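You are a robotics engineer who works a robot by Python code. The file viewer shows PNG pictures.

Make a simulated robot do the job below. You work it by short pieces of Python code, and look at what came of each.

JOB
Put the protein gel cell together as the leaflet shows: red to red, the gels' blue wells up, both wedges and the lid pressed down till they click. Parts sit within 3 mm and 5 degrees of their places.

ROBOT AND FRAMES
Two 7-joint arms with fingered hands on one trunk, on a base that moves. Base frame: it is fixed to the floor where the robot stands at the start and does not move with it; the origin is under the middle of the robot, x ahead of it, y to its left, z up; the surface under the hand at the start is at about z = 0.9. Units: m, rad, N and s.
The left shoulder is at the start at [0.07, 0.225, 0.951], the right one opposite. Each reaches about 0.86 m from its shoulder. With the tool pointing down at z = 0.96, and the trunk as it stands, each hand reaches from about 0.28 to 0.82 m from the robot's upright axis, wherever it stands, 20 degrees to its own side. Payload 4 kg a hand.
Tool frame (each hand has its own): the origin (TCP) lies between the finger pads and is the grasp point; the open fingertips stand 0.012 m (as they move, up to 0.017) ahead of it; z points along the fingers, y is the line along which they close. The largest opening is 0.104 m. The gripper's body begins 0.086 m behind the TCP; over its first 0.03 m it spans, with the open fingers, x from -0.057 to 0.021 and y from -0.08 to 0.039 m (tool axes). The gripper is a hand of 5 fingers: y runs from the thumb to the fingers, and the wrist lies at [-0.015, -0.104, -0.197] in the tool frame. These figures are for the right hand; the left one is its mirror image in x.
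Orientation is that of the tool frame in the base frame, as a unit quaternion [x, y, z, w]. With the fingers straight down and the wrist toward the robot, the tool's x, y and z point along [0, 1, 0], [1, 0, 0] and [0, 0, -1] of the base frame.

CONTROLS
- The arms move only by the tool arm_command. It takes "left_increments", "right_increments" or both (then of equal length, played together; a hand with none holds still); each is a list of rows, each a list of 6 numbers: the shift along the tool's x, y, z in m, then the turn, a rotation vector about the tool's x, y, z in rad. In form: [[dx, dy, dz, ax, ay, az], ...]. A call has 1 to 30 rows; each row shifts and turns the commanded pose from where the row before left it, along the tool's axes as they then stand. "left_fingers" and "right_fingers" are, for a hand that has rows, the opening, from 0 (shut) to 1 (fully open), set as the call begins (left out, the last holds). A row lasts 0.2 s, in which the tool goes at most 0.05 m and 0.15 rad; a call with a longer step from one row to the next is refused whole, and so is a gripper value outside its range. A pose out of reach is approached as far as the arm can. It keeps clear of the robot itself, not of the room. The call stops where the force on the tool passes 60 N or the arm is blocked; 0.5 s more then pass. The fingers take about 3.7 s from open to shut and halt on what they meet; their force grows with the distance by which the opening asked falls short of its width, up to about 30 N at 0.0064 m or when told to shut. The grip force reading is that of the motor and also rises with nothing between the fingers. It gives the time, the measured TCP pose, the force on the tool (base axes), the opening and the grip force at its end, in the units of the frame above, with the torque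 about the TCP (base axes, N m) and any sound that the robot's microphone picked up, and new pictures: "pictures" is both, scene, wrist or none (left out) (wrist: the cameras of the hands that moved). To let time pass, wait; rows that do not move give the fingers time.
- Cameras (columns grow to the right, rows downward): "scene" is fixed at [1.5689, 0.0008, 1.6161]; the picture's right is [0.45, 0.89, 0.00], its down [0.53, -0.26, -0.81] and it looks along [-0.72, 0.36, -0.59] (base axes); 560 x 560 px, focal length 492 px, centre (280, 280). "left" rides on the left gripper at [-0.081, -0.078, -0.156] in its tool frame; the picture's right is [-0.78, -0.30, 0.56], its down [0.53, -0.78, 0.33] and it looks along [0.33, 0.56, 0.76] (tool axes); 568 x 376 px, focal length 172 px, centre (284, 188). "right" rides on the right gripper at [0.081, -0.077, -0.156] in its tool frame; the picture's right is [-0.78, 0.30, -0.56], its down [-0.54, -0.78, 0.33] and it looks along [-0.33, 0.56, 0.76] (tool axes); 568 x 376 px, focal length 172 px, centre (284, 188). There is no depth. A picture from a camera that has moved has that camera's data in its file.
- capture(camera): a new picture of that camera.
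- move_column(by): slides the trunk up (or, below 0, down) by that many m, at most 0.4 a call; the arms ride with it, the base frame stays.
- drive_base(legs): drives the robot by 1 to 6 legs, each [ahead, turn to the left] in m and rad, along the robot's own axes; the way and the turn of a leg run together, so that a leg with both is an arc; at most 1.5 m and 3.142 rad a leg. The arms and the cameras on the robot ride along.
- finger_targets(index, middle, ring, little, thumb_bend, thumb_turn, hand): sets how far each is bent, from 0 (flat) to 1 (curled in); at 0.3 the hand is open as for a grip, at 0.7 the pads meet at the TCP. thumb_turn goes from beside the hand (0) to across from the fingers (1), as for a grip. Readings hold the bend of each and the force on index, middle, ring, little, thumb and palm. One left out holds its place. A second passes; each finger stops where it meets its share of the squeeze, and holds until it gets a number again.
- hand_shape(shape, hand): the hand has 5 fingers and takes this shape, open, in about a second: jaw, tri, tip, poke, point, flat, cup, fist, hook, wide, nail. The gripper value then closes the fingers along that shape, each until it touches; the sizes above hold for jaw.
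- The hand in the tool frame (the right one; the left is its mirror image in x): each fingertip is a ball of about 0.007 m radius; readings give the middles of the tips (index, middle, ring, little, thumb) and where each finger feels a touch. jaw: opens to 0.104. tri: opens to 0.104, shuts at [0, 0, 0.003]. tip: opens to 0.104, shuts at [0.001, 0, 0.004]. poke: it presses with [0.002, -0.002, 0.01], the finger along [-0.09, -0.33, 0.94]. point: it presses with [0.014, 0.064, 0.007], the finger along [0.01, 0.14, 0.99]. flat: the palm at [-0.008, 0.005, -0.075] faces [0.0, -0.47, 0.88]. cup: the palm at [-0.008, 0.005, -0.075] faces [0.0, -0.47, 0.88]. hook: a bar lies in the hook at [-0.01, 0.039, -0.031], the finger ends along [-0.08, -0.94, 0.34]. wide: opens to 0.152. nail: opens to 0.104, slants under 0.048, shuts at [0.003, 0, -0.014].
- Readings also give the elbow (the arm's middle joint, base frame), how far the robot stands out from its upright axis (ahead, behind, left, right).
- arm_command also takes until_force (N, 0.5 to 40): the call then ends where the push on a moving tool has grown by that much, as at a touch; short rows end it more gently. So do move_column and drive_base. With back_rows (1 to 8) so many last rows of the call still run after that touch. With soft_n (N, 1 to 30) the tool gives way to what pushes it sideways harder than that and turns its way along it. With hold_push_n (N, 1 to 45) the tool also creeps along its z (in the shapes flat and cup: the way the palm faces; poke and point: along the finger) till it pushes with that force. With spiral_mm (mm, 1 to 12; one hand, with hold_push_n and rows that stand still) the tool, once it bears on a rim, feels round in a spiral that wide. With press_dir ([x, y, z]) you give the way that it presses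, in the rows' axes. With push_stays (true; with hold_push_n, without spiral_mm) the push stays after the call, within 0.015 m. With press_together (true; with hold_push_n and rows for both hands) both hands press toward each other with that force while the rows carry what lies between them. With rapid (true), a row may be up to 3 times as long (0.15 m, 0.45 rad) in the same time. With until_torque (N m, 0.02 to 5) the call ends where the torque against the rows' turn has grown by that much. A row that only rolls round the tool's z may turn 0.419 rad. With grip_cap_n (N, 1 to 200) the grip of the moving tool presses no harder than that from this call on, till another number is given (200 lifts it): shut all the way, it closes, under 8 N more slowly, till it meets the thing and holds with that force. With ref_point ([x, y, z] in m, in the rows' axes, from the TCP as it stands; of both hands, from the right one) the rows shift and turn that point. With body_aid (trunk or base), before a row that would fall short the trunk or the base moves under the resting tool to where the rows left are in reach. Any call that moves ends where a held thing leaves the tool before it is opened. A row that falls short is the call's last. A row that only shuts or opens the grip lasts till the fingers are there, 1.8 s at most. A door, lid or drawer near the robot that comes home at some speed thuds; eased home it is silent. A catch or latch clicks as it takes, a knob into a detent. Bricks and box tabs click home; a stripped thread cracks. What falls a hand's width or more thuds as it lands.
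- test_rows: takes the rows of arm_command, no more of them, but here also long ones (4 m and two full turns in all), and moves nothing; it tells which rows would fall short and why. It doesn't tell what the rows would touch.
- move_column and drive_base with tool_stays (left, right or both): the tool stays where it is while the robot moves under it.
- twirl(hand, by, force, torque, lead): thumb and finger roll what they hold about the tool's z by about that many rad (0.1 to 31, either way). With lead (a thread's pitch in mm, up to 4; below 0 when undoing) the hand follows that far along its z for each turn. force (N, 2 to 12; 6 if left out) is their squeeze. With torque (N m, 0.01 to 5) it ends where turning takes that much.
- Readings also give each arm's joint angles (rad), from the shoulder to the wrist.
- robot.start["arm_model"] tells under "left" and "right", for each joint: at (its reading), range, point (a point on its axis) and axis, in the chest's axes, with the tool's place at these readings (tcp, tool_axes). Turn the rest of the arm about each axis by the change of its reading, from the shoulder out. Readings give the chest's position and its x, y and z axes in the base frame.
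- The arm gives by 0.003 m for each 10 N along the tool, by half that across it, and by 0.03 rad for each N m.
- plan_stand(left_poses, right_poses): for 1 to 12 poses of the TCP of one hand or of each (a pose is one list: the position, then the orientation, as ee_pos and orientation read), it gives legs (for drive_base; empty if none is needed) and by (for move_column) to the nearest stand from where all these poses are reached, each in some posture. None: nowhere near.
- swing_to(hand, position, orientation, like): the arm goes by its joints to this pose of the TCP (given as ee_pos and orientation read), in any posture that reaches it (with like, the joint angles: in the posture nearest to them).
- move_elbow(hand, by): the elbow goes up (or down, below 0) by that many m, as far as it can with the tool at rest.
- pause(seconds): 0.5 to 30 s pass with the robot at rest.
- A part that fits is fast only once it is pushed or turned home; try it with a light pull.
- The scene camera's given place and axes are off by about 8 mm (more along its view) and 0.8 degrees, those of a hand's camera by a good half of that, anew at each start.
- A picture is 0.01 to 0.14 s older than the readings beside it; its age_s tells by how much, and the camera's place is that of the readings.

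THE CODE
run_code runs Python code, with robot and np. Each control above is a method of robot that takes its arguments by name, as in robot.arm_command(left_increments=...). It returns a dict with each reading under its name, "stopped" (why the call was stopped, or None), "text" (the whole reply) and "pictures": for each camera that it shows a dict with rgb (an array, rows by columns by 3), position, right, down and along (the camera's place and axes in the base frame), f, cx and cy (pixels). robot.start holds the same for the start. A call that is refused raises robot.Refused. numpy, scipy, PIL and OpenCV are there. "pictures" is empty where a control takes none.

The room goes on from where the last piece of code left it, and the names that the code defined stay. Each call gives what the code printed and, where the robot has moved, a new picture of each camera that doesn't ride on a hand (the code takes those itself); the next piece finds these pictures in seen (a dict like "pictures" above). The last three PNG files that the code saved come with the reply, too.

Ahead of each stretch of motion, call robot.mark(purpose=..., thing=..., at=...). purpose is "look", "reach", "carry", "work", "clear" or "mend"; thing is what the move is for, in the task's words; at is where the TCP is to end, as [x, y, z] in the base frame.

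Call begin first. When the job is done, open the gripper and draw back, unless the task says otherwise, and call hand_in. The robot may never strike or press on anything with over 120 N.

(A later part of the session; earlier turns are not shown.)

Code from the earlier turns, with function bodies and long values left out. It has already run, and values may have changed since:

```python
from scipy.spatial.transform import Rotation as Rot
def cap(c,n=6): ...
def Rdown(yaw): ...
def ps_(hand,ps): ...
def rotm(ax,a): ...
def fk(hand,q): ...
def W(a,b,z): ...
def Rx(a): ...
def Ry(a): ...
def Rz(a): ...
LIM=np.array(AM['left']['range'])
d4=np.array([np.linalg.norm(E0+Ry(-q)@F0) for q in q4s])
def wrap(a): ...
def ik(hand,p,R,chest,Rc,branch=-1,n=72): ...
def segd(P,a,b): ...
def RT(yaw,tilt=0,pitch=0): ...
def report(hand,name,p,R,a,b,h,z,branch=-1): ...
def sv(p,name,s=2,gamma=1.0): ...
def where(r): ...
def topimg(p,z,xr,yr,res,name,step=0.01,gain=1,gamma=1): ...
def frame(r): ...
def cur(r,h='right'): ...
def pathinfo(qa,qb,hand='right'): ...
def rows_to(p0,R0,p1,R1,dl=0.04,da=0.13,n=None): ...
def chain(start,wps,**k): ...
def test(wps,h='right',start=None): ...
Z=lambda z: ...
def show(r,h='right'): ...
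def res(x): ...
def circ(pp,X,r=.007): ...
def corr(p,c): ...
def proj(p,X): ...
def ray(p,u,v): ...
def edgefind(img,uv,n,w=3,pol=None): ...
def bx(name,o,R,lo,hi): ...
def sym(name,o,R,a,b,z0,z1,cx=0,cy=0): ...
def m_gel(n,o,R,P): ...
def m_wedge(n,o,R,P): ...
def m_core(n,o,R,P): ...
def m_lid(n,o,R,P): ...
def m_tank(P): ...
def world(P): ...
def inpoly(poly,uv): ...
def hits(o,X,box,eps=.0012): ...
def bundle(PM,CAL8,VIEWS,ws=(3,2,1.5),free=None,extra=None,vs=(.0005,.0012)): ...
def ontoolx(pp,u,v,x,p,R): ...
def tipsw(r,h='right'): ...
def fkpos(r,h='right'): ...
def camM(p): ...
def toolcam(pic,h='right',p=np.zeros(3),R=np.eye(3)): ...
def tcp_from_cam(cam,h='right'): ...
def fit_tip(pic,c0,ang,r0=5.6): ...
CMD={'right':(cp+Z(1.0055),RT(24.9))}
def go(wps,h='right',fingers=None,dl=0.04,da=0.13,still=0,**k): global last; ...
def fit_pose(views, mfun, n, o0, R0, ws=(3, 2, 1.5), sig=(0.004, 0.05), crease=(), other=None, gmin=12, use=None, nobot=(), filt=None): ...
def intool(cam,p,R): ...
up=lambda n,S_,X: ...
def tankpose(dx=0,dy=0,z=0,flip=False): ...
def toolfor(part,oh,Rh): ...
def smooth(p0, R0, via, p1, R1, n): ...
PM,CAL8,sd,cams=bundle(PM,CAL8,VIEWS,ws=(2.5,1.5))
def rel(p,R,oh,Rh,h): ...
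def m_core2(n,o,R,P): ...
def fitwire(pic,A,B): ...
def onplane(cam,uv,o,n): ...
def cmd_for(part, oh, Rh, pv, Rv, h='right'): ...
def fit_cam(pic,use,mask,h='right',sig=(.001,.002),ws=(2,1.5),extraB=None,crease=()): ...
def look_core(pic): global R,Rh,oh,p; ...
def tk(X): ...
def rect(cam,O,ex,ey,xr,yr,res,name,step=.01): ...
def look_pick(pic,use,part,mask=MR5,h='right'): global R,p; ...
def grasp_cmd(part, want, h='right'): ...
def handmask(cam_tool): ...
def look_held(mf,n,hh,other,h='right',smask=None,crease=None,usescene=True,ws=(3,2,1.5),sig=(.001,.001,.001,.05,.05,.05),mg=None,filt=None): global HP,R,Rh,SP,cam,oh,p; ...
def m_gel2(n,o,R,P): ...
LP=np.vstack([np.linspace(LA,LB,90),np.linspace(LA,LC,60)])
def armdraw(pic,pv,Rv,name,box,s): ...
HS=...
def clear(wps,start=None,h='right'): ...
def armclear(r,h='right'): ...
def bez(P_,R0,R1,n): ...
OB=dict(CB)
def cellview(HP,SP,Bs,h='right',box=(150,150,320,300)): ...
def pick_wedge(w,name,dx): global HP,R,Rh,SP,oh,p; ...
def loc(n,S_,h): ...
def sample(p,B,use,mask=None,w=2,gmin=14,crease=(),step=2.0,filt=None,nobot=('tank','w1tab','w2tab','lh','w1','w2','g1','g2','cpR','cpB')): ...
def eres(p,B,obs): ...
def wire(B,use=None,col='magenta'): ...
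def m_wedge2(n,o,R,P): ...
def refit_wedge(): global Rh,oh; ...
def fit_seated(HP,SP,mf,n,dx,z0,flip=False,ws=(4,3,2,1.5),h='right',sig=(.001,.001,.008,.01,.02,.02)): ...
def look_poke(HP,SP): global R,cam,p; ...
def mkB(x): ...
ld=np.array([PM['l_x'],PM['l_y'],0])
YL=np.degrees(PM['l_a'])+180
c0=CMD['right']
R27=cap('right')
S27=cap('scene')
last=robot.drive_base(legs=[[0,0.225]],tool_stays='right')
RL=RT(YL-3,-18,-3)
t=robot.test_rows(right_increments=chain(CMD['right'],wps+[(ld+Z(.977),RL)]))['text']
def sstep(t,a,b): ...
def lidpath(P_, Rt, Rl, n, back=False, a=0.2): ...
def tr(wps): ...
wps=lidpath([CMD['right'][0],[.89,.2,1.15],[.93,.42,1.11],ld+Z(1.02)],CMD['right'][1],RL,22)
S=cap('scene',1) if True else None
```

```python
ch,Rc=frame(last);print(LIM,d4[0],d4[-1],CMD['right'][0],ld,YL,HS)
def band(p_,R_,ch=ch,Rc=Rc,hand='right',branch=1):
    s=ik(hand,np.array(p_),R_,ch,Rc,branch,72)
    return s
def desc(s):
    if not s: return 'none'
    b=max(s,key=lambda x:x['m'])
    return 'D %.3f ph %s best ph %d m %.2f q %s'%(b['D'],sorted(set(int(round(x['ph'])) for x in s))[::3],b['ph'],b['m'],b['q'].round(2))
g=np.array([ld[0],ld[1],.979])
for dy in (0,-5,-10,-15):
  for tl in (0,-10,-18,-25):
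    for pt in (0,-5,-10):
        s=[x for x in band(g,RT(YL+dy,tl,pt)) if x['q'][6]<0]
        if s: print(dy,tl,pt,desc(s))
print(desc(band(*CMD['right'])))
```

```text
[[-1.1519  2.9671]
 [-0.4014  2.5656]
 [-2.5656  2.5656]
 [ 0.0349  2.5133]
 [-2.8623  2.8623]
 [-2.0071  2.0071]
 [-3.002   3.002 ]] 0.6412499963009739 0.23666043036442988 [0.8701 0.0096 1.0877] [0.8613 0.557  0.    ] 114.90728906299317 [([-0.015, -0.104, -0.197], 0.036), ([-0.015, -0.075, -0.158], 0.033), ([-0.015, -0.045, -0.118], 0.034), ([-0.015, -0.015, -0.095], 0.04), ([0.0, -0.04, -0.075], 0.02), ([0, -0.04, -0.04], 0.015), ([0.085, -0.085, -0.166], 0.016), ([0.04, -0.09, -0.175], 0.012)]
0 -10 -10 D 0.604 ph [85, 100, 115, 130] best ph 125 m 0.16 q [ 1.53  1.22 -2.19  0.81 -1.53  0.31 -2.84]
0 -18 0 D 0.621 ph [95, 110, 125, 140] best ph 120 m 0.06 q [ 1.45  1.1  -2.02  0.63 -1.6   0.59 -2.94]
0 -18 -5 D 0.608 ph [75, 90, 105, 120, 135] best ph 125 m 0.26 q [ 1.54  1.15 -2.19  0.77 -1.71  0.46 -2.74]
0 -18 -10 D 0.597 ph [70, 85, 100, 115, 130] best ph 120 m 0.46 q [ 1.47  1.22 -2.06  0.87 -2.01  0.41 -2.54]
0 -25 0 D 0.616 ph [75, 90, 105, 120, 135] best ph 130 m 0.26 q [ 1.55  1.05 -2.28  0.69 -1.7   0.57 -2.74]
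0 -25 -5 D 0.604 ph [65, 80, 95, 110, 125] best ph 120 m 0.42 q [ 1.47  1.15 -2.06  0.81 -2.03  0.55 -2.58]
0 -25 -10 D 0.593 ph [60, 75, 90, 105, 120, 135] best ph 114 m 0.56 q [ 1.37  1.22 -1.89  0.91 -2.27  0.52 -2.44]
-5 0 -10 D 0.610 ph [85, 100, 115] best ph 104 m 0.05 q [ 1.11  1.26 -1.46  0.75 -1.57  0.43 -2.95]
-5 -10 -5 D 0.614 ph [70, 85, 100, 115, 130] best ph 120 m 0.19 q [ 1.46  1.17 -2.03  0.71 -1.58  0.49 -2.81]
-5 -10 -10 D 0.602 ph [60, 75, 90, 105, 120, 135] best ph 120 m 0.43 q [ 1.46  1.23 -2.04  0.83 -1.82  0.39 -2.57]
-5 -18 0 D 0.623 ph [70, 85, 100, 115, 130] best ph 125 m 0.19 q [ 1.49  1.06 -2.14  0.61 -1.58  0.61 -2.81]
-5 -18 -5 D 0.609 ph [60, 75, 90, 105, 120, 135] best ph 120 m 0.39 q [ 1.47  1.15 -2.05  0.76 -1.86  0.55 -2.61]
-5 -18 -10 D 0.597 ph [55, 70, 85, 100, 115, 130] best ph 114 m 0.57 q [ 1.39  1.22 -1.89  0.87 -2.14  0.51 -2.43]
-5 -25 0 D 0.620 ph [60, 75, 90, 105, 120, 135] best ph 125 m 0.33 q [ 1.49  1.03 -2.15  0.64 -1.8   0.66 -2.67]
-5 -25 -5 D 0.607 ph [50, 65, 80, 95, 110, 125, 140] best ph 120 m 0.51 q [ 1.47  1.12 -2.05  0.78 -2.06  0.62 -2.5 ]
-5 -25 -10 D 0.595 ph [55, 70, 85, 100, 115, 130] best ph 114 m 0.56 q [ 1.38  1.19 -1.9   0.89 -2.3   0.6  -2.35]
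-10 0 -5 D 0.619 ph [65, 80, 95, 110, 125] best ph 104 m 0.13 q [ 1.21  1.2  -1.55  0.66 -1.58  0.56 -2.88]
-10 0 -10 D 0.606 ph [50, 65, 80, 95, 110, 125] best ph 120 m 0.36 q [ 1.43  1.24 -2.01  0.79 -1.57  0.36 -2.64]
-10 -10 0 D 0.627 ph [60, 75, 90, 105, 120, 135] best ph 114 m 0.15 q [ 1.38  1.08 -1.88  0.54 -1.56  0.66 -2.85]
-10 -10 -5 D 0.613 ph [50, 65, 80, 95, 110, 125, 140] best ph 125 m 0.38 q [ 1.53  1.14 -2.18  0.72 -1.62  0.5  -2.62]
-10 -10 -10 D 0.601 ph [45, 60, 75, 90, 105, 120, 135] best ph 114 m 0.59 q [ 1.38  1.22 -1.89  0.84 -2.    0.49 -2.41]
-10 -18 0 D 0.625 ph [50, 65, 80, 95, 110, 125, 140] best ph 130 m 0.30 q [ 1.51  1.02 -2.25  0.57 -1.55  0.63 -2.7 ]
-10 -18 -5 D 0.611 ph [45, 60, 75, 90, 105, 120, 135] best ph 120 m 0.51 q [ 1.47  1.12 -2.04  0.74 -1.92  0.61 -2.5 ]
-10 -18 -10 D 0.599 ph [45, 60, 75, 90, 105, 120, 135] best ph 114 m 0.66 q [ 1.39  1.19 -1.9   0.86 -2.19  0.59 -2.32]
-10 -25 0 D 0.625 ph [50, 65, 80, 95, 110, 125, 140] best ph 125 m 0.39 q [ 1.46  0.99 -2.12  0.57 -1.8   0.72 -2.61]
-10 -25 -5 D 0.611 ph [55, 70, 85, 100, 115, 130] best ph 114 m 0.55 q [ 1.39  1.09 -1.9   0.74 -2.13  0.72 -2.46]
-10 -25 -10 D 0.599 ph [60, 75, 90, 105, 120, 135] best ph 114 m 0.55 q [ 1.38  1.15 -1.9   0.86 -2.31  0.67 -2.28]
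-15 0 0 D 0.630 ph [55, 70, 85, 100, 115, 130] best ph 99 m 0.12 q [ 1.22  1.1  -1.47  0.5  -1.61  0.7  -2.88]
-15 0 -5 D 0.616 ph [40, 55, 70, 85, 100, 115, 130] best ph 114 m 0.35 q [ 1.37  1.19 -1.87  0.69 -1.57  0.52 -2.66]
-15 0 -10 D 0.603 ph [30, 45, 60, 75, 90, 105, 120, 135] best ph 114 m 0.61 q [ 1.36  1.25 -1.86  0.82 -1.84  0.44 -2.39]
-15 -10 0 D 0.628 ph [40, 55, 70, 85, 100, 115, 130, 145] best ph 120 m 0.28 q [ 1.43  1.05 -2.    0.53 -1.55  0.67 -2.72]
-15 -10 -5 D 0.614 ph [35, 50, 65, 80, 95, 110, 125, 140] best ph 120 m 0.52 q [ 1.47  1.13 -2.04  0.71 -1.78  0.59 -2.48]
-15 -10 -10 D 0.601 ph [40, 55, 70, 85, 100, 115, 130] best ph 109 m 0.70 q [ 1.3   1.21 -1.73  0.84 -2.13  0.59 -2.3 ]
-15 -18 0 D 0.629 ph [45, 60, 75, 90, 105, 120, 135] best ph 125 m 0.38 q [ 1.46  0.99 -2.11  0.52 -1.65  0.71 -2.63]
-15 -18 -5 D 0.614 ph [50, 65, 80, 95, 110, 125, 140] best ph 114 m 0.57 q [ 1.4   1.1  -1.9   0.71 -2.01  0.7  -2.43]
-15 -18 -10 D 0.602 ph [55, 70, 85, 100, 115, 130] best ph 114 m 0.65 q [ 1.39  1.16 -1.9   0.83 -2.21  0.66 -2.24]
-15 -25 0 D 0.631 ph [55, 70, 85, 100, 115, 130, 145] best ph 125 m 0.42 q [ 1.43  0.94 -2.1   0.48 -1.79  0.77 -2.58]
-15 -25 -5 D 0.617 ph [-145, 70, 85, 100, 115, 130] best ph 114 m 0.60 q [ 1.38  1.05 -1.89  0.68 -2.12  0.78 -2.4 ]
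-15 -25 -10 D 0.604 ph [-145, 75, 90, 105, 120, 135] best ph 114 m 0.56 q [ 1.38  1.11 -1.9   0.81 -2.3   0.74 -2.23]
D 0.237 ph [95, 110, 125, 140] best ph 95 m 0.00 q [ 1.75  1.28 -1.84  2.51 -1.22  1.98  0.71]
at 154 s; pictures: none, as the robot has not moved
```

```python
WO=np.array([-.015,-.104,-.197])
def wpath(p0,a0,p1,a1,mids,n,ya=0,yb=1,la=0,lb=1):
    # a0,a1: (yaw,tilt,pitch); the wrist runs on a Bezier curve
    R0=RT(*a0);R1=RT(*a1);w0=np.array(p0)+R0@WO;w1=np.array(p1)+R1@WO
    ws=[w[0] for w in bez([w0]+list(mids)+[w1],R0,R0,n)];out=[]
    for i,w in enumerate(ws):
        t=(i+1)/n;ty=sstep(t,ya,yb);tl=sstep(t,la,lb)
        R_=RT(a0[0]+(a1[0]-a0[0])*ty,a0[1]+(a1[1]-a0[1])*tl,a0[2]+(a1[2]-a0[2])*tl)
        out.append((w-R_@WO,R_,dict(dl=.049,da=.149)))
    return out
p0=CMD['right'][0];a0=(-.8,0,0)
print(np.degrees(Rot.from_matrix(RT(*a0).T@CMD['right'][1]).as_rotvec()))
for a1 in [(YL-3,-18,-3),(YL-5,-12,-6),(YL-5,-15,-5),(YL-8,-10,-6),(YL-5,-10,-10),(YL-10,-10,-10)]:
  for mid in [[(.80,.12,1.29),(.88,.25,1.29)],[(.85,.2,1.30)]]:
    hv=np.array([ld[0],ld[1],1.02])
    wps=wpath(p0,a0,hv,a1,mid,20)
    full=wps+[(g,RT(*a1),dict(n=2))]
    print(np.round(a1),len(mid),len(chain(CMD['right'],full)),clear(full),tr(full)[:260])
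```

```text
[0.0011 0.1621 0.0104]
[112. -18.  -3.] 2 22 0.048 right hand would fall short: row 4, 5, 6, 7, 8, 9, 10, 11, 12, 13, 14, 15, 16, 17, 18, 19, 20 (row 4: joint 3, 6 at its end (1 is at the shoulder); short by 0.019 m and 0.052 rad; another posture of the arm reaches the last pose; with body_aid the robot looks 
[112. -18.  -3.] 1 22 0.039 right hand would fall short: row 4, 5, 6, 7, 8, 9, 10, 11, 12, 13, 14, 15, 16, 17, 18, 19, 20 (row 4: joint 3, 6 at its end (1 is at the shoulder); short by 0.022 m and 0.07 rad; another posture of the arm reaches the last pose; with body_aid the robot looks f
[110. -12.  -6.] 2 22 0.056 right hand would fall short: row 4, 5, 6, 7, 8, 9, 10, 11, 12, 13, 14, 15, 16, 17, 18, 19, 20 (row 4: joint 3, 6 at its end (1 is at the shoulder); short by 0.022 m and 0.052 rad; another posture of the arm reaches the last pose; with body_aid the robot looks 
[110. -12.  -6.] 1 22 0.049 right hand would fall short: row 4, 5, 6, 7, 8, 9, 10, 11, 12, 13, 14, 15, 16, 17, 18, 19, 20 (row 4: joint 3, 6 at its end (1 is at the shoulder); short by 0.026 m and 0.07 rad; another posture of the arm reaches the last pose; with body_aid the robot looks f
[110. -15.  -5.] 2 22 0.053 right hand would fall short: row 4, 5, 6, 7, 8, 9, 10, 11, 12, 13, 14, 15, 16, 17, 18, 19, 20 (row 4: joint 3, 6 at its end (1 is at the shoulder); short by 0.02 m and 0.052 rad; another posture of the arm reaches the last pose; with body_aid the robot looks f
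[110. -15.  -5.] 1 22 0.044 right hand would fall short: row 4, 5, 6, 7, 8, 9, 10, 11, 12, 13, 14, 15, 16, 17, 18, 19, 20 (row 4: joint 3, 6 at its end (1 is at the shoulder); short by 0.022 m and 0.07 rad; another posture of the arm reaches the last pose; with body_aid the robot looks f
[107. -10.  -6.] 2 22 0.056 right hand would fall short: row 4, 5, 6, 7, 8, 9, 10, 11, 12, 13, 14, 15, 16, 17, 18, 19, 20 (row 4: joint 3, 6 at its end (1 is at the shoulder); short by 0.022 m and 0.052 rad; another posture of the arm reaches the last pose; with body_aid the robot looks 
[107. -10.  -6.] 1 22 0.052 right hand would fall short: row 4, 5, 6, 7, 8, 9, 10, 11, 12, 13, 14, 15, 16, 17, 18, 19, 20 (row 4: joint 3, 6 at its end (1 is at the shoulder); short by 0.026 m and 0.07 rad; another posture of the arm reaches the last pose; with body_aid the robot looks f
[110. -10. -10.] 2 22 0.057 right hand would fall short: row 4, 5, 6, 7, 8, 9, 10, 11, 12, 13, 14, 15, 16, 17, 18, 19, 20 (row 4: joint 3, 6 at its end (1 is at the shoulder); short by 0.023 m and 0.052 rad; another posture of the arm reaches the last pose; with body_aid the robot looks 
[110. -10. -10.] 1 22 0.05 right hand would fall short: row 4, 5, 6, 7, 8, 9, 10, 11, 12, 13, 14, 15, 16, 17, 18, 19, 20 (row 4: joint 3, 6 at its end (1 is at the shoulder); short by 0.028 m and 0.07 rad; another posture of the arm reaches the last pose; with body_aid the robot looks f
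[105. -10. -10.] 2 22 0.058 right hand would fall short: row 4, 5, 6, 7, 8, 9, 10, 11, 12, 13, 14, 15, 16, 17, 18, 19, 20 (row 4: joint 3, 6 at its end (1 is at the shoulder); short by 0.022 m and 0.052 rad; another posture of the arm reaches the last pose; with body_aid the robot looks 
[105. -10. -10.] 1 22 0.05 right hand would fall short: row 4, 5, 6, 7, 8, 9, 10, 11, 12, 13, 14, 15, 16, 17, 18, 19, 20 (row 4: joint 3, 6 at its end (1 is at the shoulder); short by 0.026 m and 0.07 rad; another posture of the arm reaches the last pose; with body_aid the robot looks f
at 154 s; pictures: scene
```

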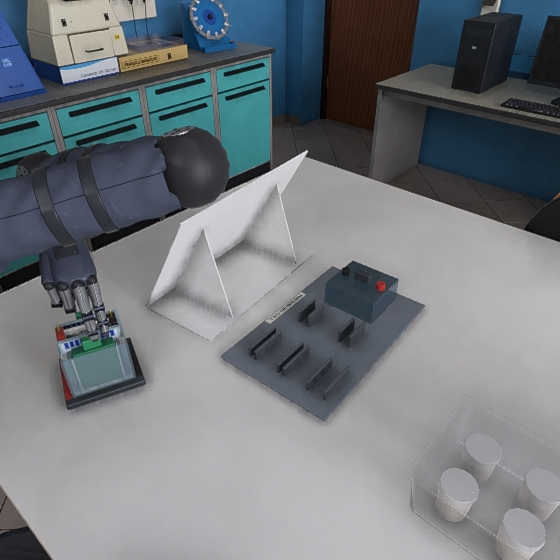

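```python
for dy in (0,4):
  for tl in (0,5,10):
    for pt in (0,-3,-6):
        s=[x for x in band(g,RT(YL+dy,tl,pt)) if x['q'][6]>0]
        if s: print(dy,tl,pt,desc(s))
def tpath(P_,a0,a1,n,ya=0,yb=1,la=0,lb=1):
    ps=[w[0] for w in bez(P_,RT(*a0),RT(*a0),n)];out=[]
    for i,w in enumerate(ps):
        t=(i+1)/n;ty=sstep(t,ya,yb);tl=sstep(t,la,lb)
        out.append((w,RT(a0[0]+(a1[0]-a0[0])*ty,a0[1]+(a1[1]-a0[1])*tl,a0[2]+(a1[2]-a0[2])*tl),dict(dl=.049,da=.149)))
    return out
def trl(wps): return robot.test_rows(right_increments=chain(CMD['right'],[(w[0],w[1],dict(n=1)) for w in wps]))['text'].split('\n')[0]
a0=(359.2,0,0)
for a1 in [(YL,0,0),(YL,0,-3),(YL,5,-3),(YL,8,-3),(YL+3,8,-5)]:
    hv=np.array([ld[0],ld[1]-.005,1.02])
    wps=tpath([p0,(.97,.05,1.12),(1.0,.3,1.12),(.88,.52,1.07),hv],a0,a1,24)
    full=wps+[(g,RT(*a1),dict(n=2))]
    print(np.round(a1),clear(full),trl(full)[:260])
```

```text
0 0 0 D 0.640 ph [-135, -120, -105, -90, -75, -60, -45, 5, 20, 35, 50, 65, 80, 95, 110, 125, 140] best ph -125 m 0.20 q [1.37 0.83 2.34 0.23 1.41 0.77 2.42]
0 0 -3 D 0.632 ph [-140, -125, -110, -95, -80, -65, -50, 5, 20, 35, 50, 65, 80, 95, 110, 125, 140] best ph -115 m 0.42 q [1.42 0.73 2.14 0.46 1.77 0.76 2.19]
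0 0 -6 D 0.625 ph [-145, -130, -115, -100, -85, -70, -55, 5, 20, 35, 50, 65, 80, 95, 110, 125, 140] best ph -105 m 0.54 q [1.39 0.66 1.99 0.58 2.06 0.79 2.07]
0 5 -3 D 0.639 ph [-135, -120, -105, -90, -75, -60, -5, 10, 25, 40, 55, 70, 85, 100, 115, 130, 145] best ph -120 m 0.25 q [1.36 0.83 2.27 0.28 1.67 0.79 2.3 ]
0 5 -6 D 0.632 ph [-140, -125, -110, -95, -80, -65, -10, 5, 20, 35, 50, 65, 80, 95, 110, 125, 140] best ph -110 m 0.44 q [1.38 0.74 2.09 0.47 1.99 0.81 2.13]
0 10 -6 D 0.639 ph [-135, -120, -105, -90, -75, -60, -10, 5, 20, 35, 50, 65, 80, 95, 110, 125, 140, 155] best ph -120 m 0.26 q [1.34 0.85 2.3  0.3  1.81 0.81 2.23]
4 0 -3 D 0.637 ph [-140, -125, -110, -95, -80, -65, -50, 0, 15, 30, 45, 60, 75, 90, 105, 120, 135, 150] best ph -115 m 0.33 q [1.39 0.78 2.16 0.37 1.76 0.79 2.17]
4 0 -6 D 0.629 ph [-145, -130, -115, -100, -85, -70, -55, 0, 15, 30, 45, 60, 75, 90, 105, 120, 135] best ph -110 m 0.48 q [1.4  0.71 2.08 0.51 1.99 0.8  2.02]
4 5 -6 D 0.637 ph [-135, -120, -105, -90, -75, -60, -5, 10, 25, 40, 55, 70, 85, 100, 115, 130, 145] best ph -115 m 0.31 q [1.35 0.81 2.19 0.35 1.89 0.82 2.12]
[115.   0.   0.] 0.097 right hand would fall short: row 3, 4, 5, 6, 7, 8, 9, 10, 11, 12, 13, 14, 15, 16, 17 (row 3: joint 3, 6 at its end (1 is at the shoulder); short by 0.006 m and 0.017 rad; another posture of the arm reaches the last pose; with body_aid the robot looks for a pla
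[115.   0.  -3.] 0.096 right hand would fall short: row 3, 4, 5, 6, 7, 8, 9, 10, 11, 12, 13, 14, 15, 16, 17 (row 3: joint 3, 6 at its end (1 is at the shoulder); short by 0.005 m and 0.017 rad; another posture of the arm reaches the last pose; with body_aid the robot looks for a pla
[115.   5.  -3.] 0.095 right hand would fall short: row 3, 4, 5, 6, 7, 8, 9, 10, 11, 12, 13, 14, 15, 16, 17 (row 3: joint 3, 6 at its end (1 is at the shoulder); short by 0.006 m and 0.035 rad; another posture of the arm reaches the last pose; with body_aid the robot looks for a pla
[115.   8.  -3.] 0.094 right hand would fall short: row 3, 4, 5, 6, 7, 8, 9, 10, 11, 12, 13, 14, 15, 16, 17, 25 (row 3: joint 3, 6 at its end (1 is at the shoulder); short by 0.005 m and 0.017 rad; the last pose is in reach with the trunk moved by -0.05 m; with body_aid the robot lo
[118.   8.  -5.] 0.093 right hand would fall short: row 3, 4, 5, 6, 7, 8, 9, 10, 11, 12, 13, 14, 15, 16, 17, 18 (row 3: joint 3, 6 at its end (1 is at the shoulder); short by 0.004 m and 0.017 rad; the last pose is in reach with the trunk moved by -0.05 m; with body_aid the robot lo
at 154 s; pictures: scene
```

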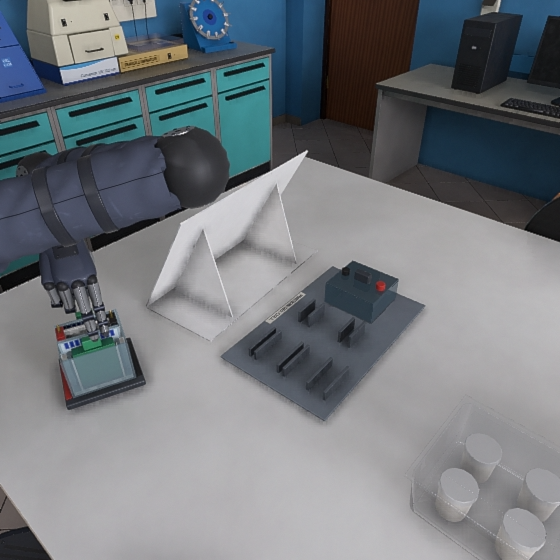

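```python
q0=np.array(last['right_joint angles'])
def fkw(q,ch=ch,Rc=Rc):
    p_,R_,pts,_=fk('right',q);return ch+Rc@p_,Rc@R_,ch+pts@Rc.T
def ypt(R_):
    # yaw,tilt,pitch as in RT
    e=Rot.from_matrix(Rdown(0).T@R_).as_euler('ZYX',degrees=True);return np.array([-e[0],e[1],e[2]])
print(fkw(q0)[0],ypt(fkw(q0)[1]),ypt(RT(30,5,-7)))
def pick(s,ph): return min(s,key=lambda x:abs(x['ph']-ph))
hv=np.array([ld[0],ld[1]-.005,1.02])
for a1,sg in [((YL,0,-5),1),((YL-5,-15,-5),-1)]:
    s=[x for x in band(hv,RT(*a1)) if x['q'][6]*sg>0]
    for ph in (60,90,120):
        x=pick(s,ph);print(a1,x['ph'].round(),x['q'].round(2),round(x['m'],2))
    q1=pick(s,100)['q']
    for t in np.linspace(0,1,11):
        p_,R_,pts=fkw(q0+(q1-q0)*t);print(round(t,1),p_.round(3),ypt(R_).round(0),pts[3].round(2))
```

```text
[0.8706 0.0108 1.0876] [-0.8725  0.0837 -0.0358] [30.  5. -7.]
(np.float64(114.90728906299317), 0, -5) 50.0 [ 0.73  1.07 -0.17  0.7  -2.17  0.93  2.98] 0.02
(np.float64(114.90728906299317), 0, -5) 120.0 [ 1.63  1.23 -2.17  0.7  -1.03  0.52  3.  ] 0.0
(np.float64(114.90728906299317), 0, -5) 120.0 [ 1.63  1.23 -2.17  0.7  -1.03  0.52  3.  ] 0.0
0.0 [0.871 0.011 1.088] [-1.  0. -0.] [1.02 0.16 1.36]
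0.1 [0.831 0.034 1.07 ] [-25.   4.   5.] [1.02 0.16 1.36]
0.2 [0.797 0.068 1.053] [-50.   6.  10.] [1.02 0.16 1.35]
0.3 [0.77  0.109 1.036] [-76.   6.  14.] [1.01 0.16 1.35]
0.4 [0.75  0.158 1.02 ] [-101.    6.   17.] [1.01 0.16 1.34]
0.5 [0.739 0.213 1.006] [-127.    4.   18.] [1.01 0.16 1.33]
0.6 [0.738 0.275 0.995] [-152.    1.   19.] [1.01 0.16 1.32]
0.7 [0.748 0.343 0.988] [-177.   -1.   16.] [1.01 0.17 1.32]
0.8 [0.772 0.414 0.988] [159.  -3.  11.] [1.01 0.17 1.31]
0.9 [0.809 0.485 0.998] [136.  -3.   4.] [1.01 0.17 1.3 ]
1.0 [0.861 0.552 1.02 ] [115.   0.  -5.] [1.01 0.17 1.3 ]
(np.float64(109.90728906299317), -15, -5) 60.0 [ 0.73  1.08 -0.37  0.87 -2.49  0.95 -2.97] 0.03
(np.float64(109.90728906299317), -15, -5) 90.0 [ 1.1   1.24 -1.19  0.87 -2.14  0.79 -2.77] 0.23
(np.float64(109.90728906299317), -15, -5) 120.0 [ 1.71  1.2  -2.25  0.87 -1.77  0.58 -2.64] 0.32
0.0 [0.871 0.011 1.088] [-1.  0. -0.] [1.02 0.16 1.36]
0.1 [0.809 0.032 1.068] [ 7. -8. 10.] [1.02 0.16 1.36]
0.2 [0.753 0.067 1.055] [ 17. -11.  22.] [1.01 0.16 1.35]
0.3 [0.707 0.113 1.048] [29. -8. 31.] [1.01 0.16 1.34]
0.4 [0.676 0.169 1.042] [40. -1. 36.] [1.01 0.16 1.33]
0.5 [0.662 0.232 1.038] [52.  7. 36.] [1.01 0.17 1.32]
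0.6 [0.666 0.3   1.033] [64. 13. 30.] [1.01 0.17 1.31]
0.7 [0.689 0.369 1.027] [78. 15. 20.] [1.01 0.17 1.3 ]
0.8 [0.73  0.436 1.021] [91. 11.  9.] [1.01 0.16 1.29]
0.9 [0.788 0.499 1.018] [102.   0.  -0.] [1.02 0.16 1.28]
1.0 [0.862 0.552 1.02 ] [110. -15.  -5.] [1.02 0.16 1.27]
at 154 s; pictures: none, as the robot has not moved
```

```python
from scipy.optimize import least_squares
from math import comb
print(LP.shape,LP.min(0),LP.max(0))
HSv=np.array([v for v,_ in HS]+[[0,.06,0],[0,-.06,0]]);HSr=np.array([r for _,r in HS]+[.01,.01])
def plan(qa,qb,ch,Rc,N=24,K=6,mg=.2,lid=False,zmin=1.085):
    ts=np.linspace(0,1,N+1);Bm=np.array([comb(K,i)*(1-ts)**(K-i)*ts**i for i in range(K+1)]).T
    C0=qa+(qb-qa)*np.linspace(0,1,K+1)[:,None]
    za=fkw(qa,ch,Rc)[1][2];zb=fkw(qb,ch,Rc)[1][2]
    def traj(x):
        C=C0.copy();C[1:-1]+=x.reshape(K-1,7);return Bm@C
    def res(x):
        Q=traj(x);F=[fkw(q,ch,Rc) for q in Q];P_=np.array([f[0] for f in F]);r=[]
        m=np.minimum(Q-LIM[:,0],LIM[:,1]-Q);need=np.minimum(mg,np.minimum(m[0]+ts[:,None]*.8,m[-1]+(1-ts[:,None])*.8))
        r.append((8*np.maximum(0,need-m)).ravel())
        r.append(1.0*np.diff(Q,axis=0).ravel());r.append(8*np.diff(P_,axis=0).ravel());r.append(25*np.diff(P_,2,axis=0).ravel())
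        for t,(p_,R_,pts) in zip(ts,F):
            r.append(.8*(R_[2]-(za+(zb-za)*t))[:2])
            S_=p_+HSv@R_.T;d=np.linalg.norm(S_[:,None]-LP[None],axis=2).min(1)-HSr
            dl_=np.linalg.norm(LP[:,:2]-p_[:2],axis=1).min()
            r.append(20*np.maximum(0,.06-d));r.append([20*max(0,(.135 if lid else .12)-dl_),20*max(0,(zmin if p_[1]<.15 else 1.0)-p_[2])])
        return np.concatenate(r)
    s=least_squares(res,np.zeros((K-1)*7),max_nfev=40);return traj(s.x)
def q2w(Q,ch,Rc,pa,Ra,pb,Rb):
    F=[fkw(q,ch,Rc) for q in Q];ea=pa-F[0][0];eb=pb-F[-1][0];n=len(Q)-1
    out=[(F[i][0]+ea+(eb-ea)*i/n,F[i][1],dict(dl=.049,da=.149)) for i in range(1,n)]
    return [(p_,Rot.from_matrix(R_).as_matrix(),k) for p_,R_,k in out]+[(pb,Rb,dict(dl=.049,da=.149))]
A1=(YL-5,-14,-6);RL=RT(*A1)
hv=g-RL[:,2]*.04
q1=pick([x for x in band(hv,RL) if x['q'][6]<0],115)['q']
Q=plan(q0,q1,ch,Rc)
for q in Q[::2]:
    p_,R_,pts=fkw(q);print(p_.round(3),ypt(R_).round(0),q.round(2))
wps=q2w(Q,ch,Rc,*CMD['right'],hv,RL);full=wps+[(g,RL,dict(n=2))]
print(len(chain(CMD['right'],wps)),clear(full),trl(full))
```

```text
(150, 3) [0.5944 0.12   0.91  ] [0.7936 0.561  1.1654]
[0.871 0.011 1.088] [-1.  0. -0.] [ 2.16  1.2  -2.3   2.51 -1.2   1.83  0.65]
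[ 0.862 -0.012  1.1  ] [-10.  -6.  -4.] [ 2.15  1.17 -2.27  2.42 -1.    1.79  0.69]
[ 0.848 -0.02   1.113] [ -7. -12.  -3.] [ 2.12  1.18 -2.17  2.39 -0.93  1.81  0.6 ]
[0.807 0.026 1.095] [  7. -10.   1.] [ 2.11  1.06 -2.23  2.27 -1.11  1.81  0.32]
[0.734 0.121 1.07 ] [28. -3.  1.] [ 2.09  0.85 -2.35  2.   -1.41  1.75 -0.12]
[0.638 0.221 1.068] [53. -3. -3.] [ 2.01  0.66 -2.36  1.62 -1.67  1.63 -0.7 ]
[0.555 0.279 1.064] [75. -7.  4.] [ 1.82  0.59 -2.17  1.2  -1.75  1.47 -1.34]
[0.547 0.333 1.034] [88.  1. 22.] [ 1.58  0.67 -1.8   0.81 -1.65  1.29 -1.95]
[0.634 0.424 1.012] [86. 19. 29.] [ 1.36  0.86 -1.42  0.55 -1.47  1.12 -2.44]
[0.758 0.507 1.022] [87. 25. 18.] [ 1.27  1.05 -1.29  0.47 -1.38  0.97 -2.73]
[0.831 0.541 1.024] [97.  8.  5.] [ 1.37  1.14 -1.55  0.57 -1.53  0.84 -2.8 ]
[0.85  0.552 1.018] [111. -21.  -1.] [ 1.59  1.12 -2.06  0.77 -1.84  0.73 -2.71]
[0.854 0.55  1.017] [110. -14.  -6.] [ 1.63  1.23 -2.09  0.89 -1.87  0.6  -2.61]
41 -0.019 every row is in reach
at 154 s; pictures: scene
```

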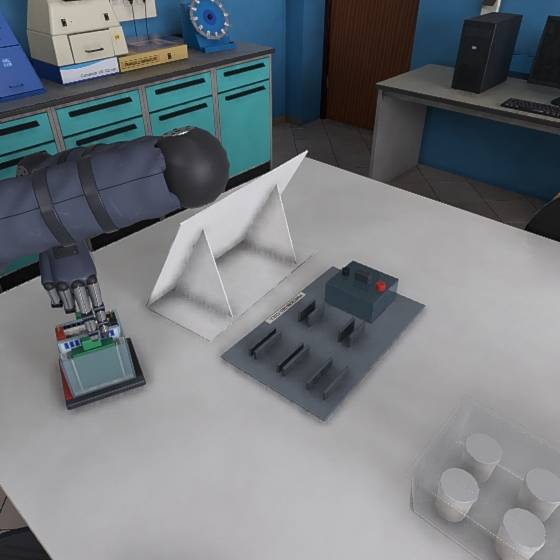

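```python
def plan(qa,qb,ch,Rc,N=24,K=6,mg=.2,xb=.90,zmin=1.085,wt=.8):
    ts=np.linspace(0,1,N+1);Bm=np.array([comb(K,i)*(1-ts)**(K-i)*ts**i for i in range(K+1)]).T
    C0=qa+(qb-qa)*np.linspace(0,1,K+1)[:,None]
    za=fkw(qa,ch,Rc)[1][2];zb=fkw(qb,ch,Rc)[1][2]
    def traj(x):
        C=C0.copy();C[1:-1]+=x.reshape(K-1,7);return Bm@C
    def res(x):
        Q=traj(x);F=[fkw(q,ch,Rc) for q in Q];P_=np.array([f[0] for f in F]);r=[]
        m=np.minimum(Q-LIM[:,0],LIM[:,1]-Q);need=np.minimum(mg,np.minimum(m[0]+ts[:,None]*.8,m[-1]+(1-ts[:,None])*.8))
        r.append((8*np.maximum(0,need-m)).ravel())
        r.append(1.0*np.diff(Q,axis=0).ravel());r.append(12*np.diff(P_,axis=0).ravel());r.append(40*np.diff(P_,2,axis=0).ravel())
        for t,(p_,R_,pts) in zip(ts,F):
            r.append(wt*(R_[2]-(za+(zb-za)*t))[:2])
            xm=np.interp(p_[1],[0,.1,.25,.55],[.80,xb,xb,.80])
            r.append([20*max(0,xm-p_[0]),20*max(0,np.interp(p_[1],[.15,.5],[zmin,1.015])-p_[2])])
        return np.concatenate(r)
    s=least_squares(res,np.zeros((K-1)*7),max_nfev=30);return traj(s.x)
Q=plan(q0,q1,ch,Rc,wt=.4)
for q in Q[::2]:
    p_,R_,pts=fkw(q);print(p_.round(3),ypt(R_).round(0),q.round(2))
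wps=q2w(Q,ch,Rc,*CMD['right'],hv,RL);full=wps+[(g,RL,dict(n=2))]
print(len(chain(CMD['right'],wps)),clear(full),trl(full))
```

```text
[0.871 0.011 1.088] [-1.  0. -0.] [ 2.16  1.2  -2.3   2.51 -1.2   1.83  0.65]
[0.872 0.036 1.083] [-46.  -5.   6.] [ 2.1   1.62 -2.13  2.34 -1.12  1.82  0.96]
[0.884 0.072 1.083] [-57. -12.   8.] [ 1.96  1.8  -1.93  2.23 -1.11  1.81  0.87]
[0.895 0.117 1.083] [-50. -14.  16.] [ 1.82  1.86 -1.78  2.16 -1.2   1.81  0.59]
[0.9   0.164 1.08 ] [-33. -10.  23.] [ 1.73  1.84 -1.7   2.09 -1.37  1.81  0.24]
[0.9   0.213 1.072] [-13.  -3.  24.] [ 1.68  1.77 -1.68  2.01 -1.57  1.81 -0.14]
[0.897 0.263 1.062] [ 7.  1. 18.] [ 1.66  1.67 -1.72  1.89 -1.77  1.8  -0.52]
[0.891 0.313 1.052] [27. -0. 11.] [ 1.67  1.56 -1.78  1.74 -1.94  1.75 -0.9 ]
[0.885 0.362 1.044] [44. -5.  5.] [ 1.68  1.46 -1.85  1.57 -2.06  1.65 -1.27]
[0.878 0.411 1.037] [ 62. -10.   4.] [ 1.7   1.37 -1.92  1.39 -2.1   1.48 -1.63]
[0.87  0.458 1.03 ] [ 79. -11.   3.] [ 1.7   1.32 -1.98  1.23 -2.08  1.22 -1.96]
[0.861 0.504 1.023] [ 96. -10.  -0.] [ 1.68  1.29 -2.03  1.07 -2.    0.9  -2.28]
[0.854 0.55  1.017] [110. -14.  -6.] [ 1.63  1.23 -2.09  0.89 -1.87  0.6  -2.61]
46 0.04 every row is in reach
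at 154 s; pictures: scene
```

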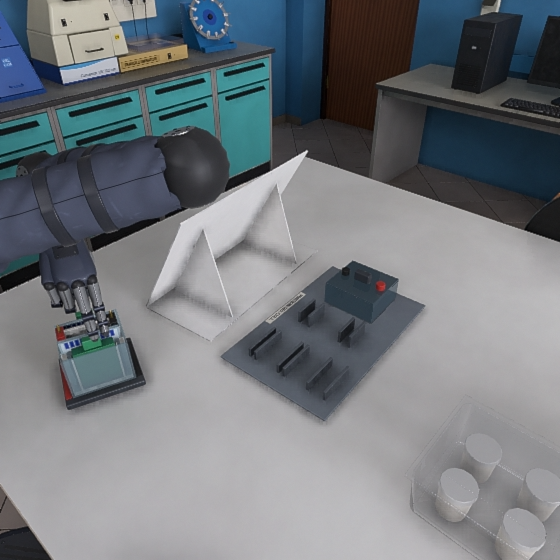

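```python
def bump(t,a,b,c):
    return sstep(t,a,b)*(1-sstep(t,b,c))
def tpath(P_,a0,a1,n,ya=0,yb=1,la=0,lb=1,A=0,bp=(0,.25,.7),pa=.5):
    ps=[w[0] for w in bez(P_,RT(*a0),RT(*a0),n)];out=[]
    for i,w in enumerate(ps):
        t=(i+1)/n;ty=sstep(t,ya,yb);tl=sstep(t,la,lb)
        out.append((w,RT(a0[0]+(a1[0]-a0[0])*ty,a0[1]+(a1[1]-a0[1])*tl,a0[2]+(a1[2]-a0[2])*sstep(t,pa,1)+A*bump(t,*bp)),dict(dl=.049,da=.149)))
    return out
def margin(wps,ch=ch,Rc=Rc):
    o=[]
    for w in wps:
        s=[x for x in ik('right',w[0],w[1],ch,Rc,1,48) if 20<x['ph']<170]
        o.append(max([x['m'] for x in s]) if s else -.1)
    return np.array(o)
a0=(-.8,0,0);best=[]
for A in (15,22,30):
  for bp in [(0,.25,.6),(0,.33,.7)]:
    for ya in (0,.15,.3):
      for lb in (.2,1):
        wps=tpath([p0,(.905,.12,1.10),(.93,.3,1.09),hv],a0,A1,24,ya=ya,lb=lb,A=A,bp=bp)
        m=margin(wps);best.append((m[2:].min().round(2),m[:2].round(2).tolist(),A,bp,ya,lb,clear(wps),len(chain(CMD['right'],wps))))
for b in sorted(best,key=lambda b:-b[0])[:14]:print(b)
```

```text
(np.float64(0.14), [0.02, 0.06], 15, (0, 0.33, 0.7), 0.15, 0.2, np.float64(0.026), 24)
(np.float64(0.14), [0.02, 0.06], 15, (0, 0.33, 0.7), 0.3, 0.2, np.float64(0.029), 28)
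(np.float64(0.12), [0.01, 0.05], 15, (0, 0.25, 0.6), 0.15, 0.2, np.float64(0.026), 24)
(np.float64(0.12), [0.01, 0.05], 15, (0, 0.25, 0.6), 0.3, 0.2, np.float64(0.029), 25)
(np.float64(0.12), [0.01, 0.05], 22, (0, 0.33, 0.7), 0.15, 0.2, np.float64(0.026), 24)
(np.float64(0.12), [0.01, 0.05], 22, (0, 0.33, 0.7), 0.3, 0.2, np.float64(0.029), 29)
(np.float64(0.11), [0.01, 0.04], 30, (0, 0.33, 0.7), 0.15, 0.2, np.float64(0.026), 28)
(np.float64(0.11), [0.01, 0.04], 30, (0, 0.33, 0.7), 0.3, 0.2, np.float64(0.029), 30)
(np.float64(0.1), [0.01, 0.04], 15, (0, 0.33, 0.7), 0, 0.2, np.float64(0.026), 24)
(np.float64(0.1), [0.01, 0.04], 22, (0, 0.25, 0.6), 0.15, 0.2, np.float64(0.026), 24)
(np.float64(0.1), [0.01, 0.04], 22, (0, 0.25, 0.6), 0.3, 0.2, np.float64(0.029), 26)
(np.float64(0.09), [0.0, 0.03], 15, (0, 0.25, 0.6), 0, 0.2, np.float64(0.025), 24)
(np.float64(0.09), [0.0, 0.03], 22, (0, 0.33, 0.7), 0, 0.2, np.float64(0.026), 24)
(np.float64(0.08), [-0.1, 0.02], 22, (0, 0.25, 0.6), 0, 0.2, np.float64(0.025), 24)
at 154 s; pictures: none, as the robot has not moved
```

```python
rng=np.random.default_rng(0);best=[]
import time
t0=time.time()
while time.time()-t0<40:
    c1=(rng.uniform(.89,.98),rng.uniform(.08,.16),rng.uniform(1.09,1.17));c2=(rng.uniform(.92,1.0),.3,rng.uniform(1.08,1.14))
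    k=dict(ya=rng.choice([.1,.2,.25]),lb=rng.choice([.15,.25,.5]),A=rng.uniform(12,28),bp=(0,rng.choice([.25,.33]),rng.choice([.7,.85])))
    wps=tpath([p0,c1,c2,hv],a0,A1,24,**k)
    c=clear(wps)
    if c<.048: continue
    m=margin(wps[:14]);best.append((m[2:].min().round(2),m[:2].round(2).tolist(),float(c),np.round(c1,3).tolist(),np.round(c2,3).tolist(),k))
best=sorted([b for b in best if min(b[1])>=0],key=lambda b:-b[0])
print(len(best))
for b in best[:6]:
    wps=tpath([p0,b[3],b[4],hv],a0,A1,24,**b[5])
    print(b,len(chain(CMD['right'],wps)),trl(wps+[(g,RL)])[:200])
```

```text
264
(np.float64(0.18), [0.03, 0.09], 0.052, [0.901, 0.157, 1.126], [0.997, 0.3, 1.098], {'ya': np.float64(0.25), 'lb': np.float64(0.15), 'A': 14.780942373900151, 'bp': (0, np.float64(0.33), np.float64(0.85))}) 24 right hand would fall short: row 4, 5, 6, 7, 8, 9, 10, 11, 12, 13, 14, 15, 16, 17, 18, 19, 20, 21, 22, 23, 24 (row 4: joint 3, 6 at its end (1 is at the shoulder); short by 0.025 m and 0.052 rad; anot
(np.float64(0.18), [0.03, 0.09], 0.052, [0.894, 0.125, 1.127], [0.997, 0.3, 1.121], {'ya': np.float64(0.2), 'lb': np.float64(0.15), 'A': 12.927671956011794, 'bp': (0, np.float64(0.33), np.float64(0.7))}) 24 right hand would fall short: row 4, 5, 6, 7, 8, 9, 10, 11, 12, 13, 14, 15, 16, 17, 18, 19, 20, 21, 22, 23, 24 (row 4: joint 3, 6 at its end (1 is at the shoulder); short by 0.026 m and 0.052 rad; anot
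(np.float64(0.17), [0.03, 0.09], 0.052, [0.907, 0.151, 1.162], [0.981, 0.3, 1.133], {'ya': np.float64(0.25), 'lb': np.float64(0.15), 'A': 12.828638152637962, 'bp': (0, np.float64(0.33), np.float64(0.85))}) 24 right hand would fall short: row 3, 4, 5, 6, 7, 8, 9, 10, 11, 12, 13, 14, 15, 16, 17, 18, 19, 20, 21, 22, 23, 24 (row 3: joint 3, 6 at its end (1 is at the shoulder); short by 0.004 m and 0.017 rad; a
(np.float64(0.17), [0.02, 0.08], 0.048, [0.891, 0.145, 1.139], [0.969, 0.3, 1.13], {'ya': np.float64(0.25), 'lb': np.float64(0.15), 'A': 21.496860885281563, 'bp': (0, np.float64(0.33), np.float64(0.85))}) 28 right hand would fall short: row 3, 4, 5, 6, 7, 8, 9, 10, 11, 12, 13, 14, 15, 16, 17, 18, 19, 20 (row 3: joint 3, 6 at its end (1 is at the shoulder); short by 0.003 m and 0.017 rad; another posture o
(np.float64(0.17), [0.03, 0.09], 0.054, [0.91, 0.128, 1.094], [0.998, 0.3, 1.14], {'ya': np.float64(0.2), 'lb': np.float64(0.15), 'A': 12.80509202470202, 'bp': (0, np.float64(0.33), np.float64(0.7))}) 24 right hand would fall short: row 4, 5, 6, 7, 8, 9, 10, 11, 12, 13, 14, 15, 16, 17, 18, 19, 20, 21, 22, 23, 24 (row 4: joint 3, 6 at its end (1 is at the shoulder); short by 0.027 m and 0.052 rad; anot
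(np.float64(0.17), [0.03, 0.08], 0.054, [0.901, 0.149, 1.146], [0.991, 0.3, 1.129], {'ya': np.float64(0.2), 'lb': np.float64(0.15), 'A': 16.59304970251143, 'bp': (0, np.float64(0.33), np.float64(0.85))}) 24 right hand would fall short: row 3, 4, 5, 6, 7, 8, 9, 10, 11, 12, 13, 14, 15, 16, 17, 18, 19, 20, 21, 22, 23, 24 (row 3: joint 3, 6 at its end (1 is at the shoulder); short by 0.004 m and 0.017 rad; a
at 154 s; pictures: scene
```

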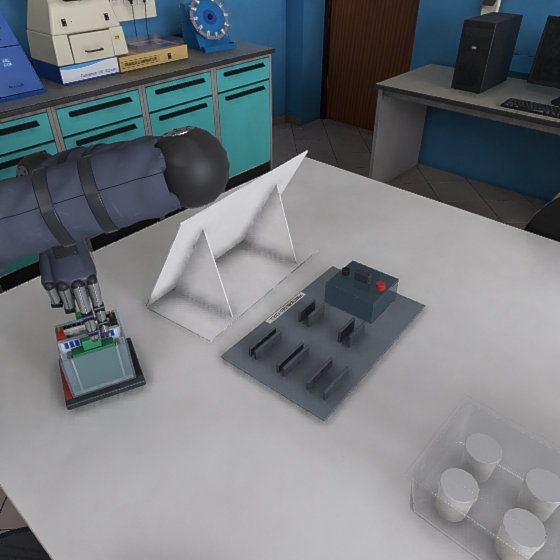

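```python
def margin(wps,ch=ch,Rc=Rc,lo=88):
    o=[]
    for w in wps:
        s=[x for x in ik('right',w[0],w[1],ch,Rc,1,60) if lo<x['ph']<175]
        o.append(max([x['m'] for x in s]) if s else -.1)
    return np.array(o)
best=[];t0=time.time()
while time.time()-t0<45:
    c1=(rng.uniform(.89,1.02),rng.uniform(.06,.16),rng.uniform(1.07,1.13));c2=(rng.uniform(.92,1.04),.3,rng.uniform(1.04,1.12))
    k=dict(ya=float(rng.choice([0,.1,.2,.25])),lb=float(rng.choice([.15,.25,.5,1])),A=round(rng.uniform(20,45)),bp=(0,float(rng.choice([.2,.25,.33])),float(rng.choice([.6,.7,.85]))))
    wps=tpath([p0,c1,c2,hv],a0,A1,26,**k)
    m=margin(wps[:8:2])
    if m.min()<0: continue
    c=clear(wps)
    if c<.04: continue
    m=margin(wps[:16]);best.append((m[2:].min().round(2),m[:2].round(2).tolist(),float(c),np.round(c1,3).tolist(),np.round(c2,3).tolist(),k))
best=sorted([b for b in best if min(b[1])>=0],key=lambda b:-b[0])
print(len(best))
for b in best[:8]:
    wps=tpath([p0,b[3],b[4],hv],a0,A1,26,**b[5])
    print(b,len(chain(CMD['right'],wps)),trl(wps+[(g,RL)])[:200])
```

```text
129
(np.float64(0.15), [0.02, 0.07], 0.044, [0.897, 0.144, 1.113], [0.978, 0.3, 1.102], {'ya': 0.25, 'lb': 0.15, 'A': 23, 'bp': (0, 0.33, 0.6)}) 27 right hand would fall short: row 4, 5, 6, 7, 8, 9, 10, 11, 12, 13, 14, 15, 16, 17, 18, 19, 20, 21, 22, 23, 24, 25, 26 (row 4: joint 6 at its end (1 is at the shoulder); short by 0.022 m and 0.07 rad; 
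(np.float64(0.15), [0.02, 0.07], 0.055, [0.89, 0.135, 1.105], [1.011, 0.3, 1.089], {'ya': 0.25, 'lb': 0.15, 'A': 24, 'bp': (0, 0.33, 0.85)}) 26 right hand would fall short: row 4, 5, 6, 7, 8, 9, 10, 11, 12, 13, 14, 15, 16, 17, 18, 19, 20, 21, 22, 23, 24, 25, 26 (row 4: joint 6 at its end (1 is at the shoulder); short by 0.022 m and 0.07 rad; 
(np.float64(0.13), [0.02, 0.06], 0.054, [0.902, 0.105, 1.092], [1.023, 0.3, 1.082], {'ya': 0.25, 'lb': 0.15, 'A': 27, 'bp': (0, 0.33, 0.7)}) 28 every row is in reach
(np.float64(0.13), [0.02, 0.06], 0.058, [0.897, 0.116, 1.109], [1.037, 0.3, 1.089], {'ya': 0.1, 'lb': 0.15, 'A': 26, 'bp': (0, 0.33, 0.6)}) 26 right hand would fall short: row 3, 4, 5, 6, 7, 8, 9, 10, 11, 12, 13, 14, 15, 16, 17, 18, 19, 20, 21, 22, 23, 24, 25, 26 (row 3: joint 6 at its end (1 is at the shoulder); short by 0.006 m and 0.017 r
(np.float64(0.13), [0.02, 0.06], 0.046, [0.897, 0.087, 1.101], [1.007, 0.3, 1.087], {'ya': 0.1, 'lb': 0.15, 'A': 21, 'bp': (0, 0.33, 0.6)}) 26 right hand would fall short: row 3, 4, 5, 6, 7, 8, 9, 10, 11, 12, 13, 14, 15, 16, 17, 18, 19, 20, 21, 22, 23, 24, 25, 26 (row 3: joint 6 at its end (1 is at the shoulder); short by 0.003 m and 0.017 r
(np.float64(0.13), [0.02, 0.06], 0.041, [0.898, 0.114, 1.105], [0.986, 0.3, 1.085], {'ya': 0.1, 'lb': 0.15, 'A': 20, 'bp': (0, 0.25, 0.6)}) 26 every row is in reach
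(np.float64(0.12), [0.01, 0.05], 0.053, [0.897, 0.118, 1.093], [0.997, 0.3, 1.102], {'ya': 0.1, 'lb': 0.15, 'A': 23, 'bp': (0, 0.25, 0.85)}) 26 every row is in reach
(np.float64(0.12), [0.01, 0.06], 0.057, [0.901, 0.122, 1.098], [1.019, 0.3, 1.05], {'ya': 0.1, 'lb': 0.15, 'A': 31, 'bp': (0, 0.33, 0.85)}) 26 every row is in reach
at 154 s; pictures: scene
```

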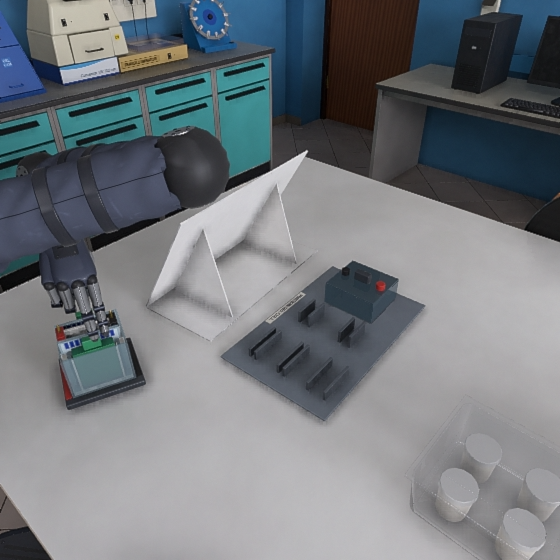

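```python
tk=np.array([PM['k_x'],PM['k_y'],0]);ky=np.degrees(PM['k_a'])
for dz in (0,.14):
  for dh in (0,-15,-30):
    ch2=ch+Z(dz);Rc2=Rz(np.radians(dh))@Rc
    for ap in [(ky-5,-14,-6),(ky,-14,0),(ky,-5,0)]:
        wps=tpath([g+Z(.14),(.97,.3,1.125),(.97,.08,1.125),tk+Z(1.125)],A1,ap,20,pa=0,lb=.1)+[(tk+Z(1.09),RT(*ap)),(tk+Z(1.05),RT(*ap))]
        print(dz,dh,np.round(ap),margin(wps[2:],ch2,Rc2).round(2))
```

```text
0 0 [ -6. -14.  -6.] [0.65 0.74 0.7  0.68 0.61 0.56 0.48 0.43 0.36 0.31 0.26 0.22 0.19 0.18 0.18 0.21 0.24 0.27 0.27 0.28]
0 0 [ -1. -14.   0.] [0.65 0.76 0.73 0.68 0.63 0.57 0.49 0.43 0.37 0.3  0.25 0.2  0.16 0.14 0.14 0.16 0.19 0.2  0.2  0.22]
0 0 [-1. -5.  0.] [0.71 0.8  0.76 0.72 0.64 0.53 0.44 0.35 0.27 0.2  0.14 0.09 0.06 0.04 0.05 0.08 0.12 0.14 0.14 0.16]
0 -15 [ -6. -14.  -6.] [0.65 0.63 0.6  0.52 0.45 0.36 0.39 0.33 0.32 0.26 0.22 0.2  0.2  0.15 0.17 0.22 0.25 0.26 0.32 0.32]
0 -15 [ -1. -14.   0.] [0.63 0.66 0.62 0.54 0.47 0.38 0.42 0.37 0.33 0.31 0.29 0.27 0.23 0.2  0.23 0.28 0.3  0.32 0.33 0.37]
0 -15 [-1. -5.  0.] [0.62 0.75 0.69 0.66 0.53 0.48 0.49 0.46 0.39 0.34 0.31 0.27 0.24 0.23 0.25 0.29 0.31 0.32 0.36 0.36]
0 -30 [ -6. -14.  -6.] [0.51 0.72 0.7  0.62 0.54 0.44 0.35 0.32 0.23 0.23 0.2  0.18 0.21 0.24 0.25 0.26 0.27 0.28 0.32 0.34]
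0 -30 [ -1. -14.   0.] [0.48 0.69 0.72 0.63 0.56 0.43 0.39 0.31 0.29 0.22 0.23 0.24 0.23 0.24 0.28 0.32 0.35 0.35 0.37 0.36]
0 -30 [-1. -5.  0.] [0.48 0.73 0.72 0.7  0.62 0.52 0.43 0.38 0.3  0.29 0.25 0.24 0.29 0.28 0.3  0.35 0.38 0.39 0.38 0.38]
0.14 0 [ -6. -14.  -6.] [0.55 0.47 0.43 0.49 0.57 0.62 0.59 0.52 0.46 0.4  0.36 0.32 0.29 0.22 0.22 0.29 0.33 0.36 0.39 0.43]
0.14 0 [ -1. -14.   0.] [0.57 0.5  0.46 0.51 0.6  0.64 0.6  0.52 0.45 0.39 0.34 0.29 0.25 0.23 0.23 0.24 0.27 0.29 0.34 0.42]
0.14 0 [-1. -5.  0.] [0.68 0.56 0.59 0.58 0.58 0.6  0.52 0.43 0.36 0.29 0.23 0.19 0.15 0.14 0.14 0.17 0.2  0.22 0.28 0.36]
0.14 -15 [ -6. -14.  -6.] [0.63 0.54 0.5  0.48 0.5  0.5  0.38 0.31 0.28 0.22 0.19 0.19 0.2  0.24 0.29 0.33 0.36 0.38 0.39 0.38]
0.14 -15 [ -1. -14.   0.] [0.65 0.57 0.53 0.51 0.53 0.54 0.43 0.33 0.28 0.27 0.25 0.25 0.27 0.3  0.33 0.36 0.38 0.38 0.41 0.45]
0.14 -15 [-1. -5.  0.] [0.71 0.63 0.55 0.51 0.5  0.5  0.47 0.43 0.33 0.26 0.22 0.23 0.26 0.29 0.32 0.35 0.38 0.38 0.4  0.44]
0.14 -30 [ -6. -14.  -6.] [0.44 0.66 0.58 0.55 0.56 0.54 0.46 0.38 0.32 0.31 0.27 0.26 0.26 0.28 0.31 0.33 0.35 0.36 0.35 0.37]
0.14 -30 [ -1. -14.   0.] [0.42 0.67 0.62 0.59 0.59 0.57 0.46 0.43 0.35 0.31 0.31 0.31 0.32 0.33 0.35 0.36 0.38 0.38 0.41 0.4 ]
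0.14 -30 [-1. -5.  0.] [0.48 0.7  0.65 0.59 0.57 0.58 0.56 0.45 0.4  0.36 0.31 0.29 0.3  0.32 0.34 0.37 0.38 0.39 0.42 0.39]
at 154 s; pictures: none, as the robot has not moved
```

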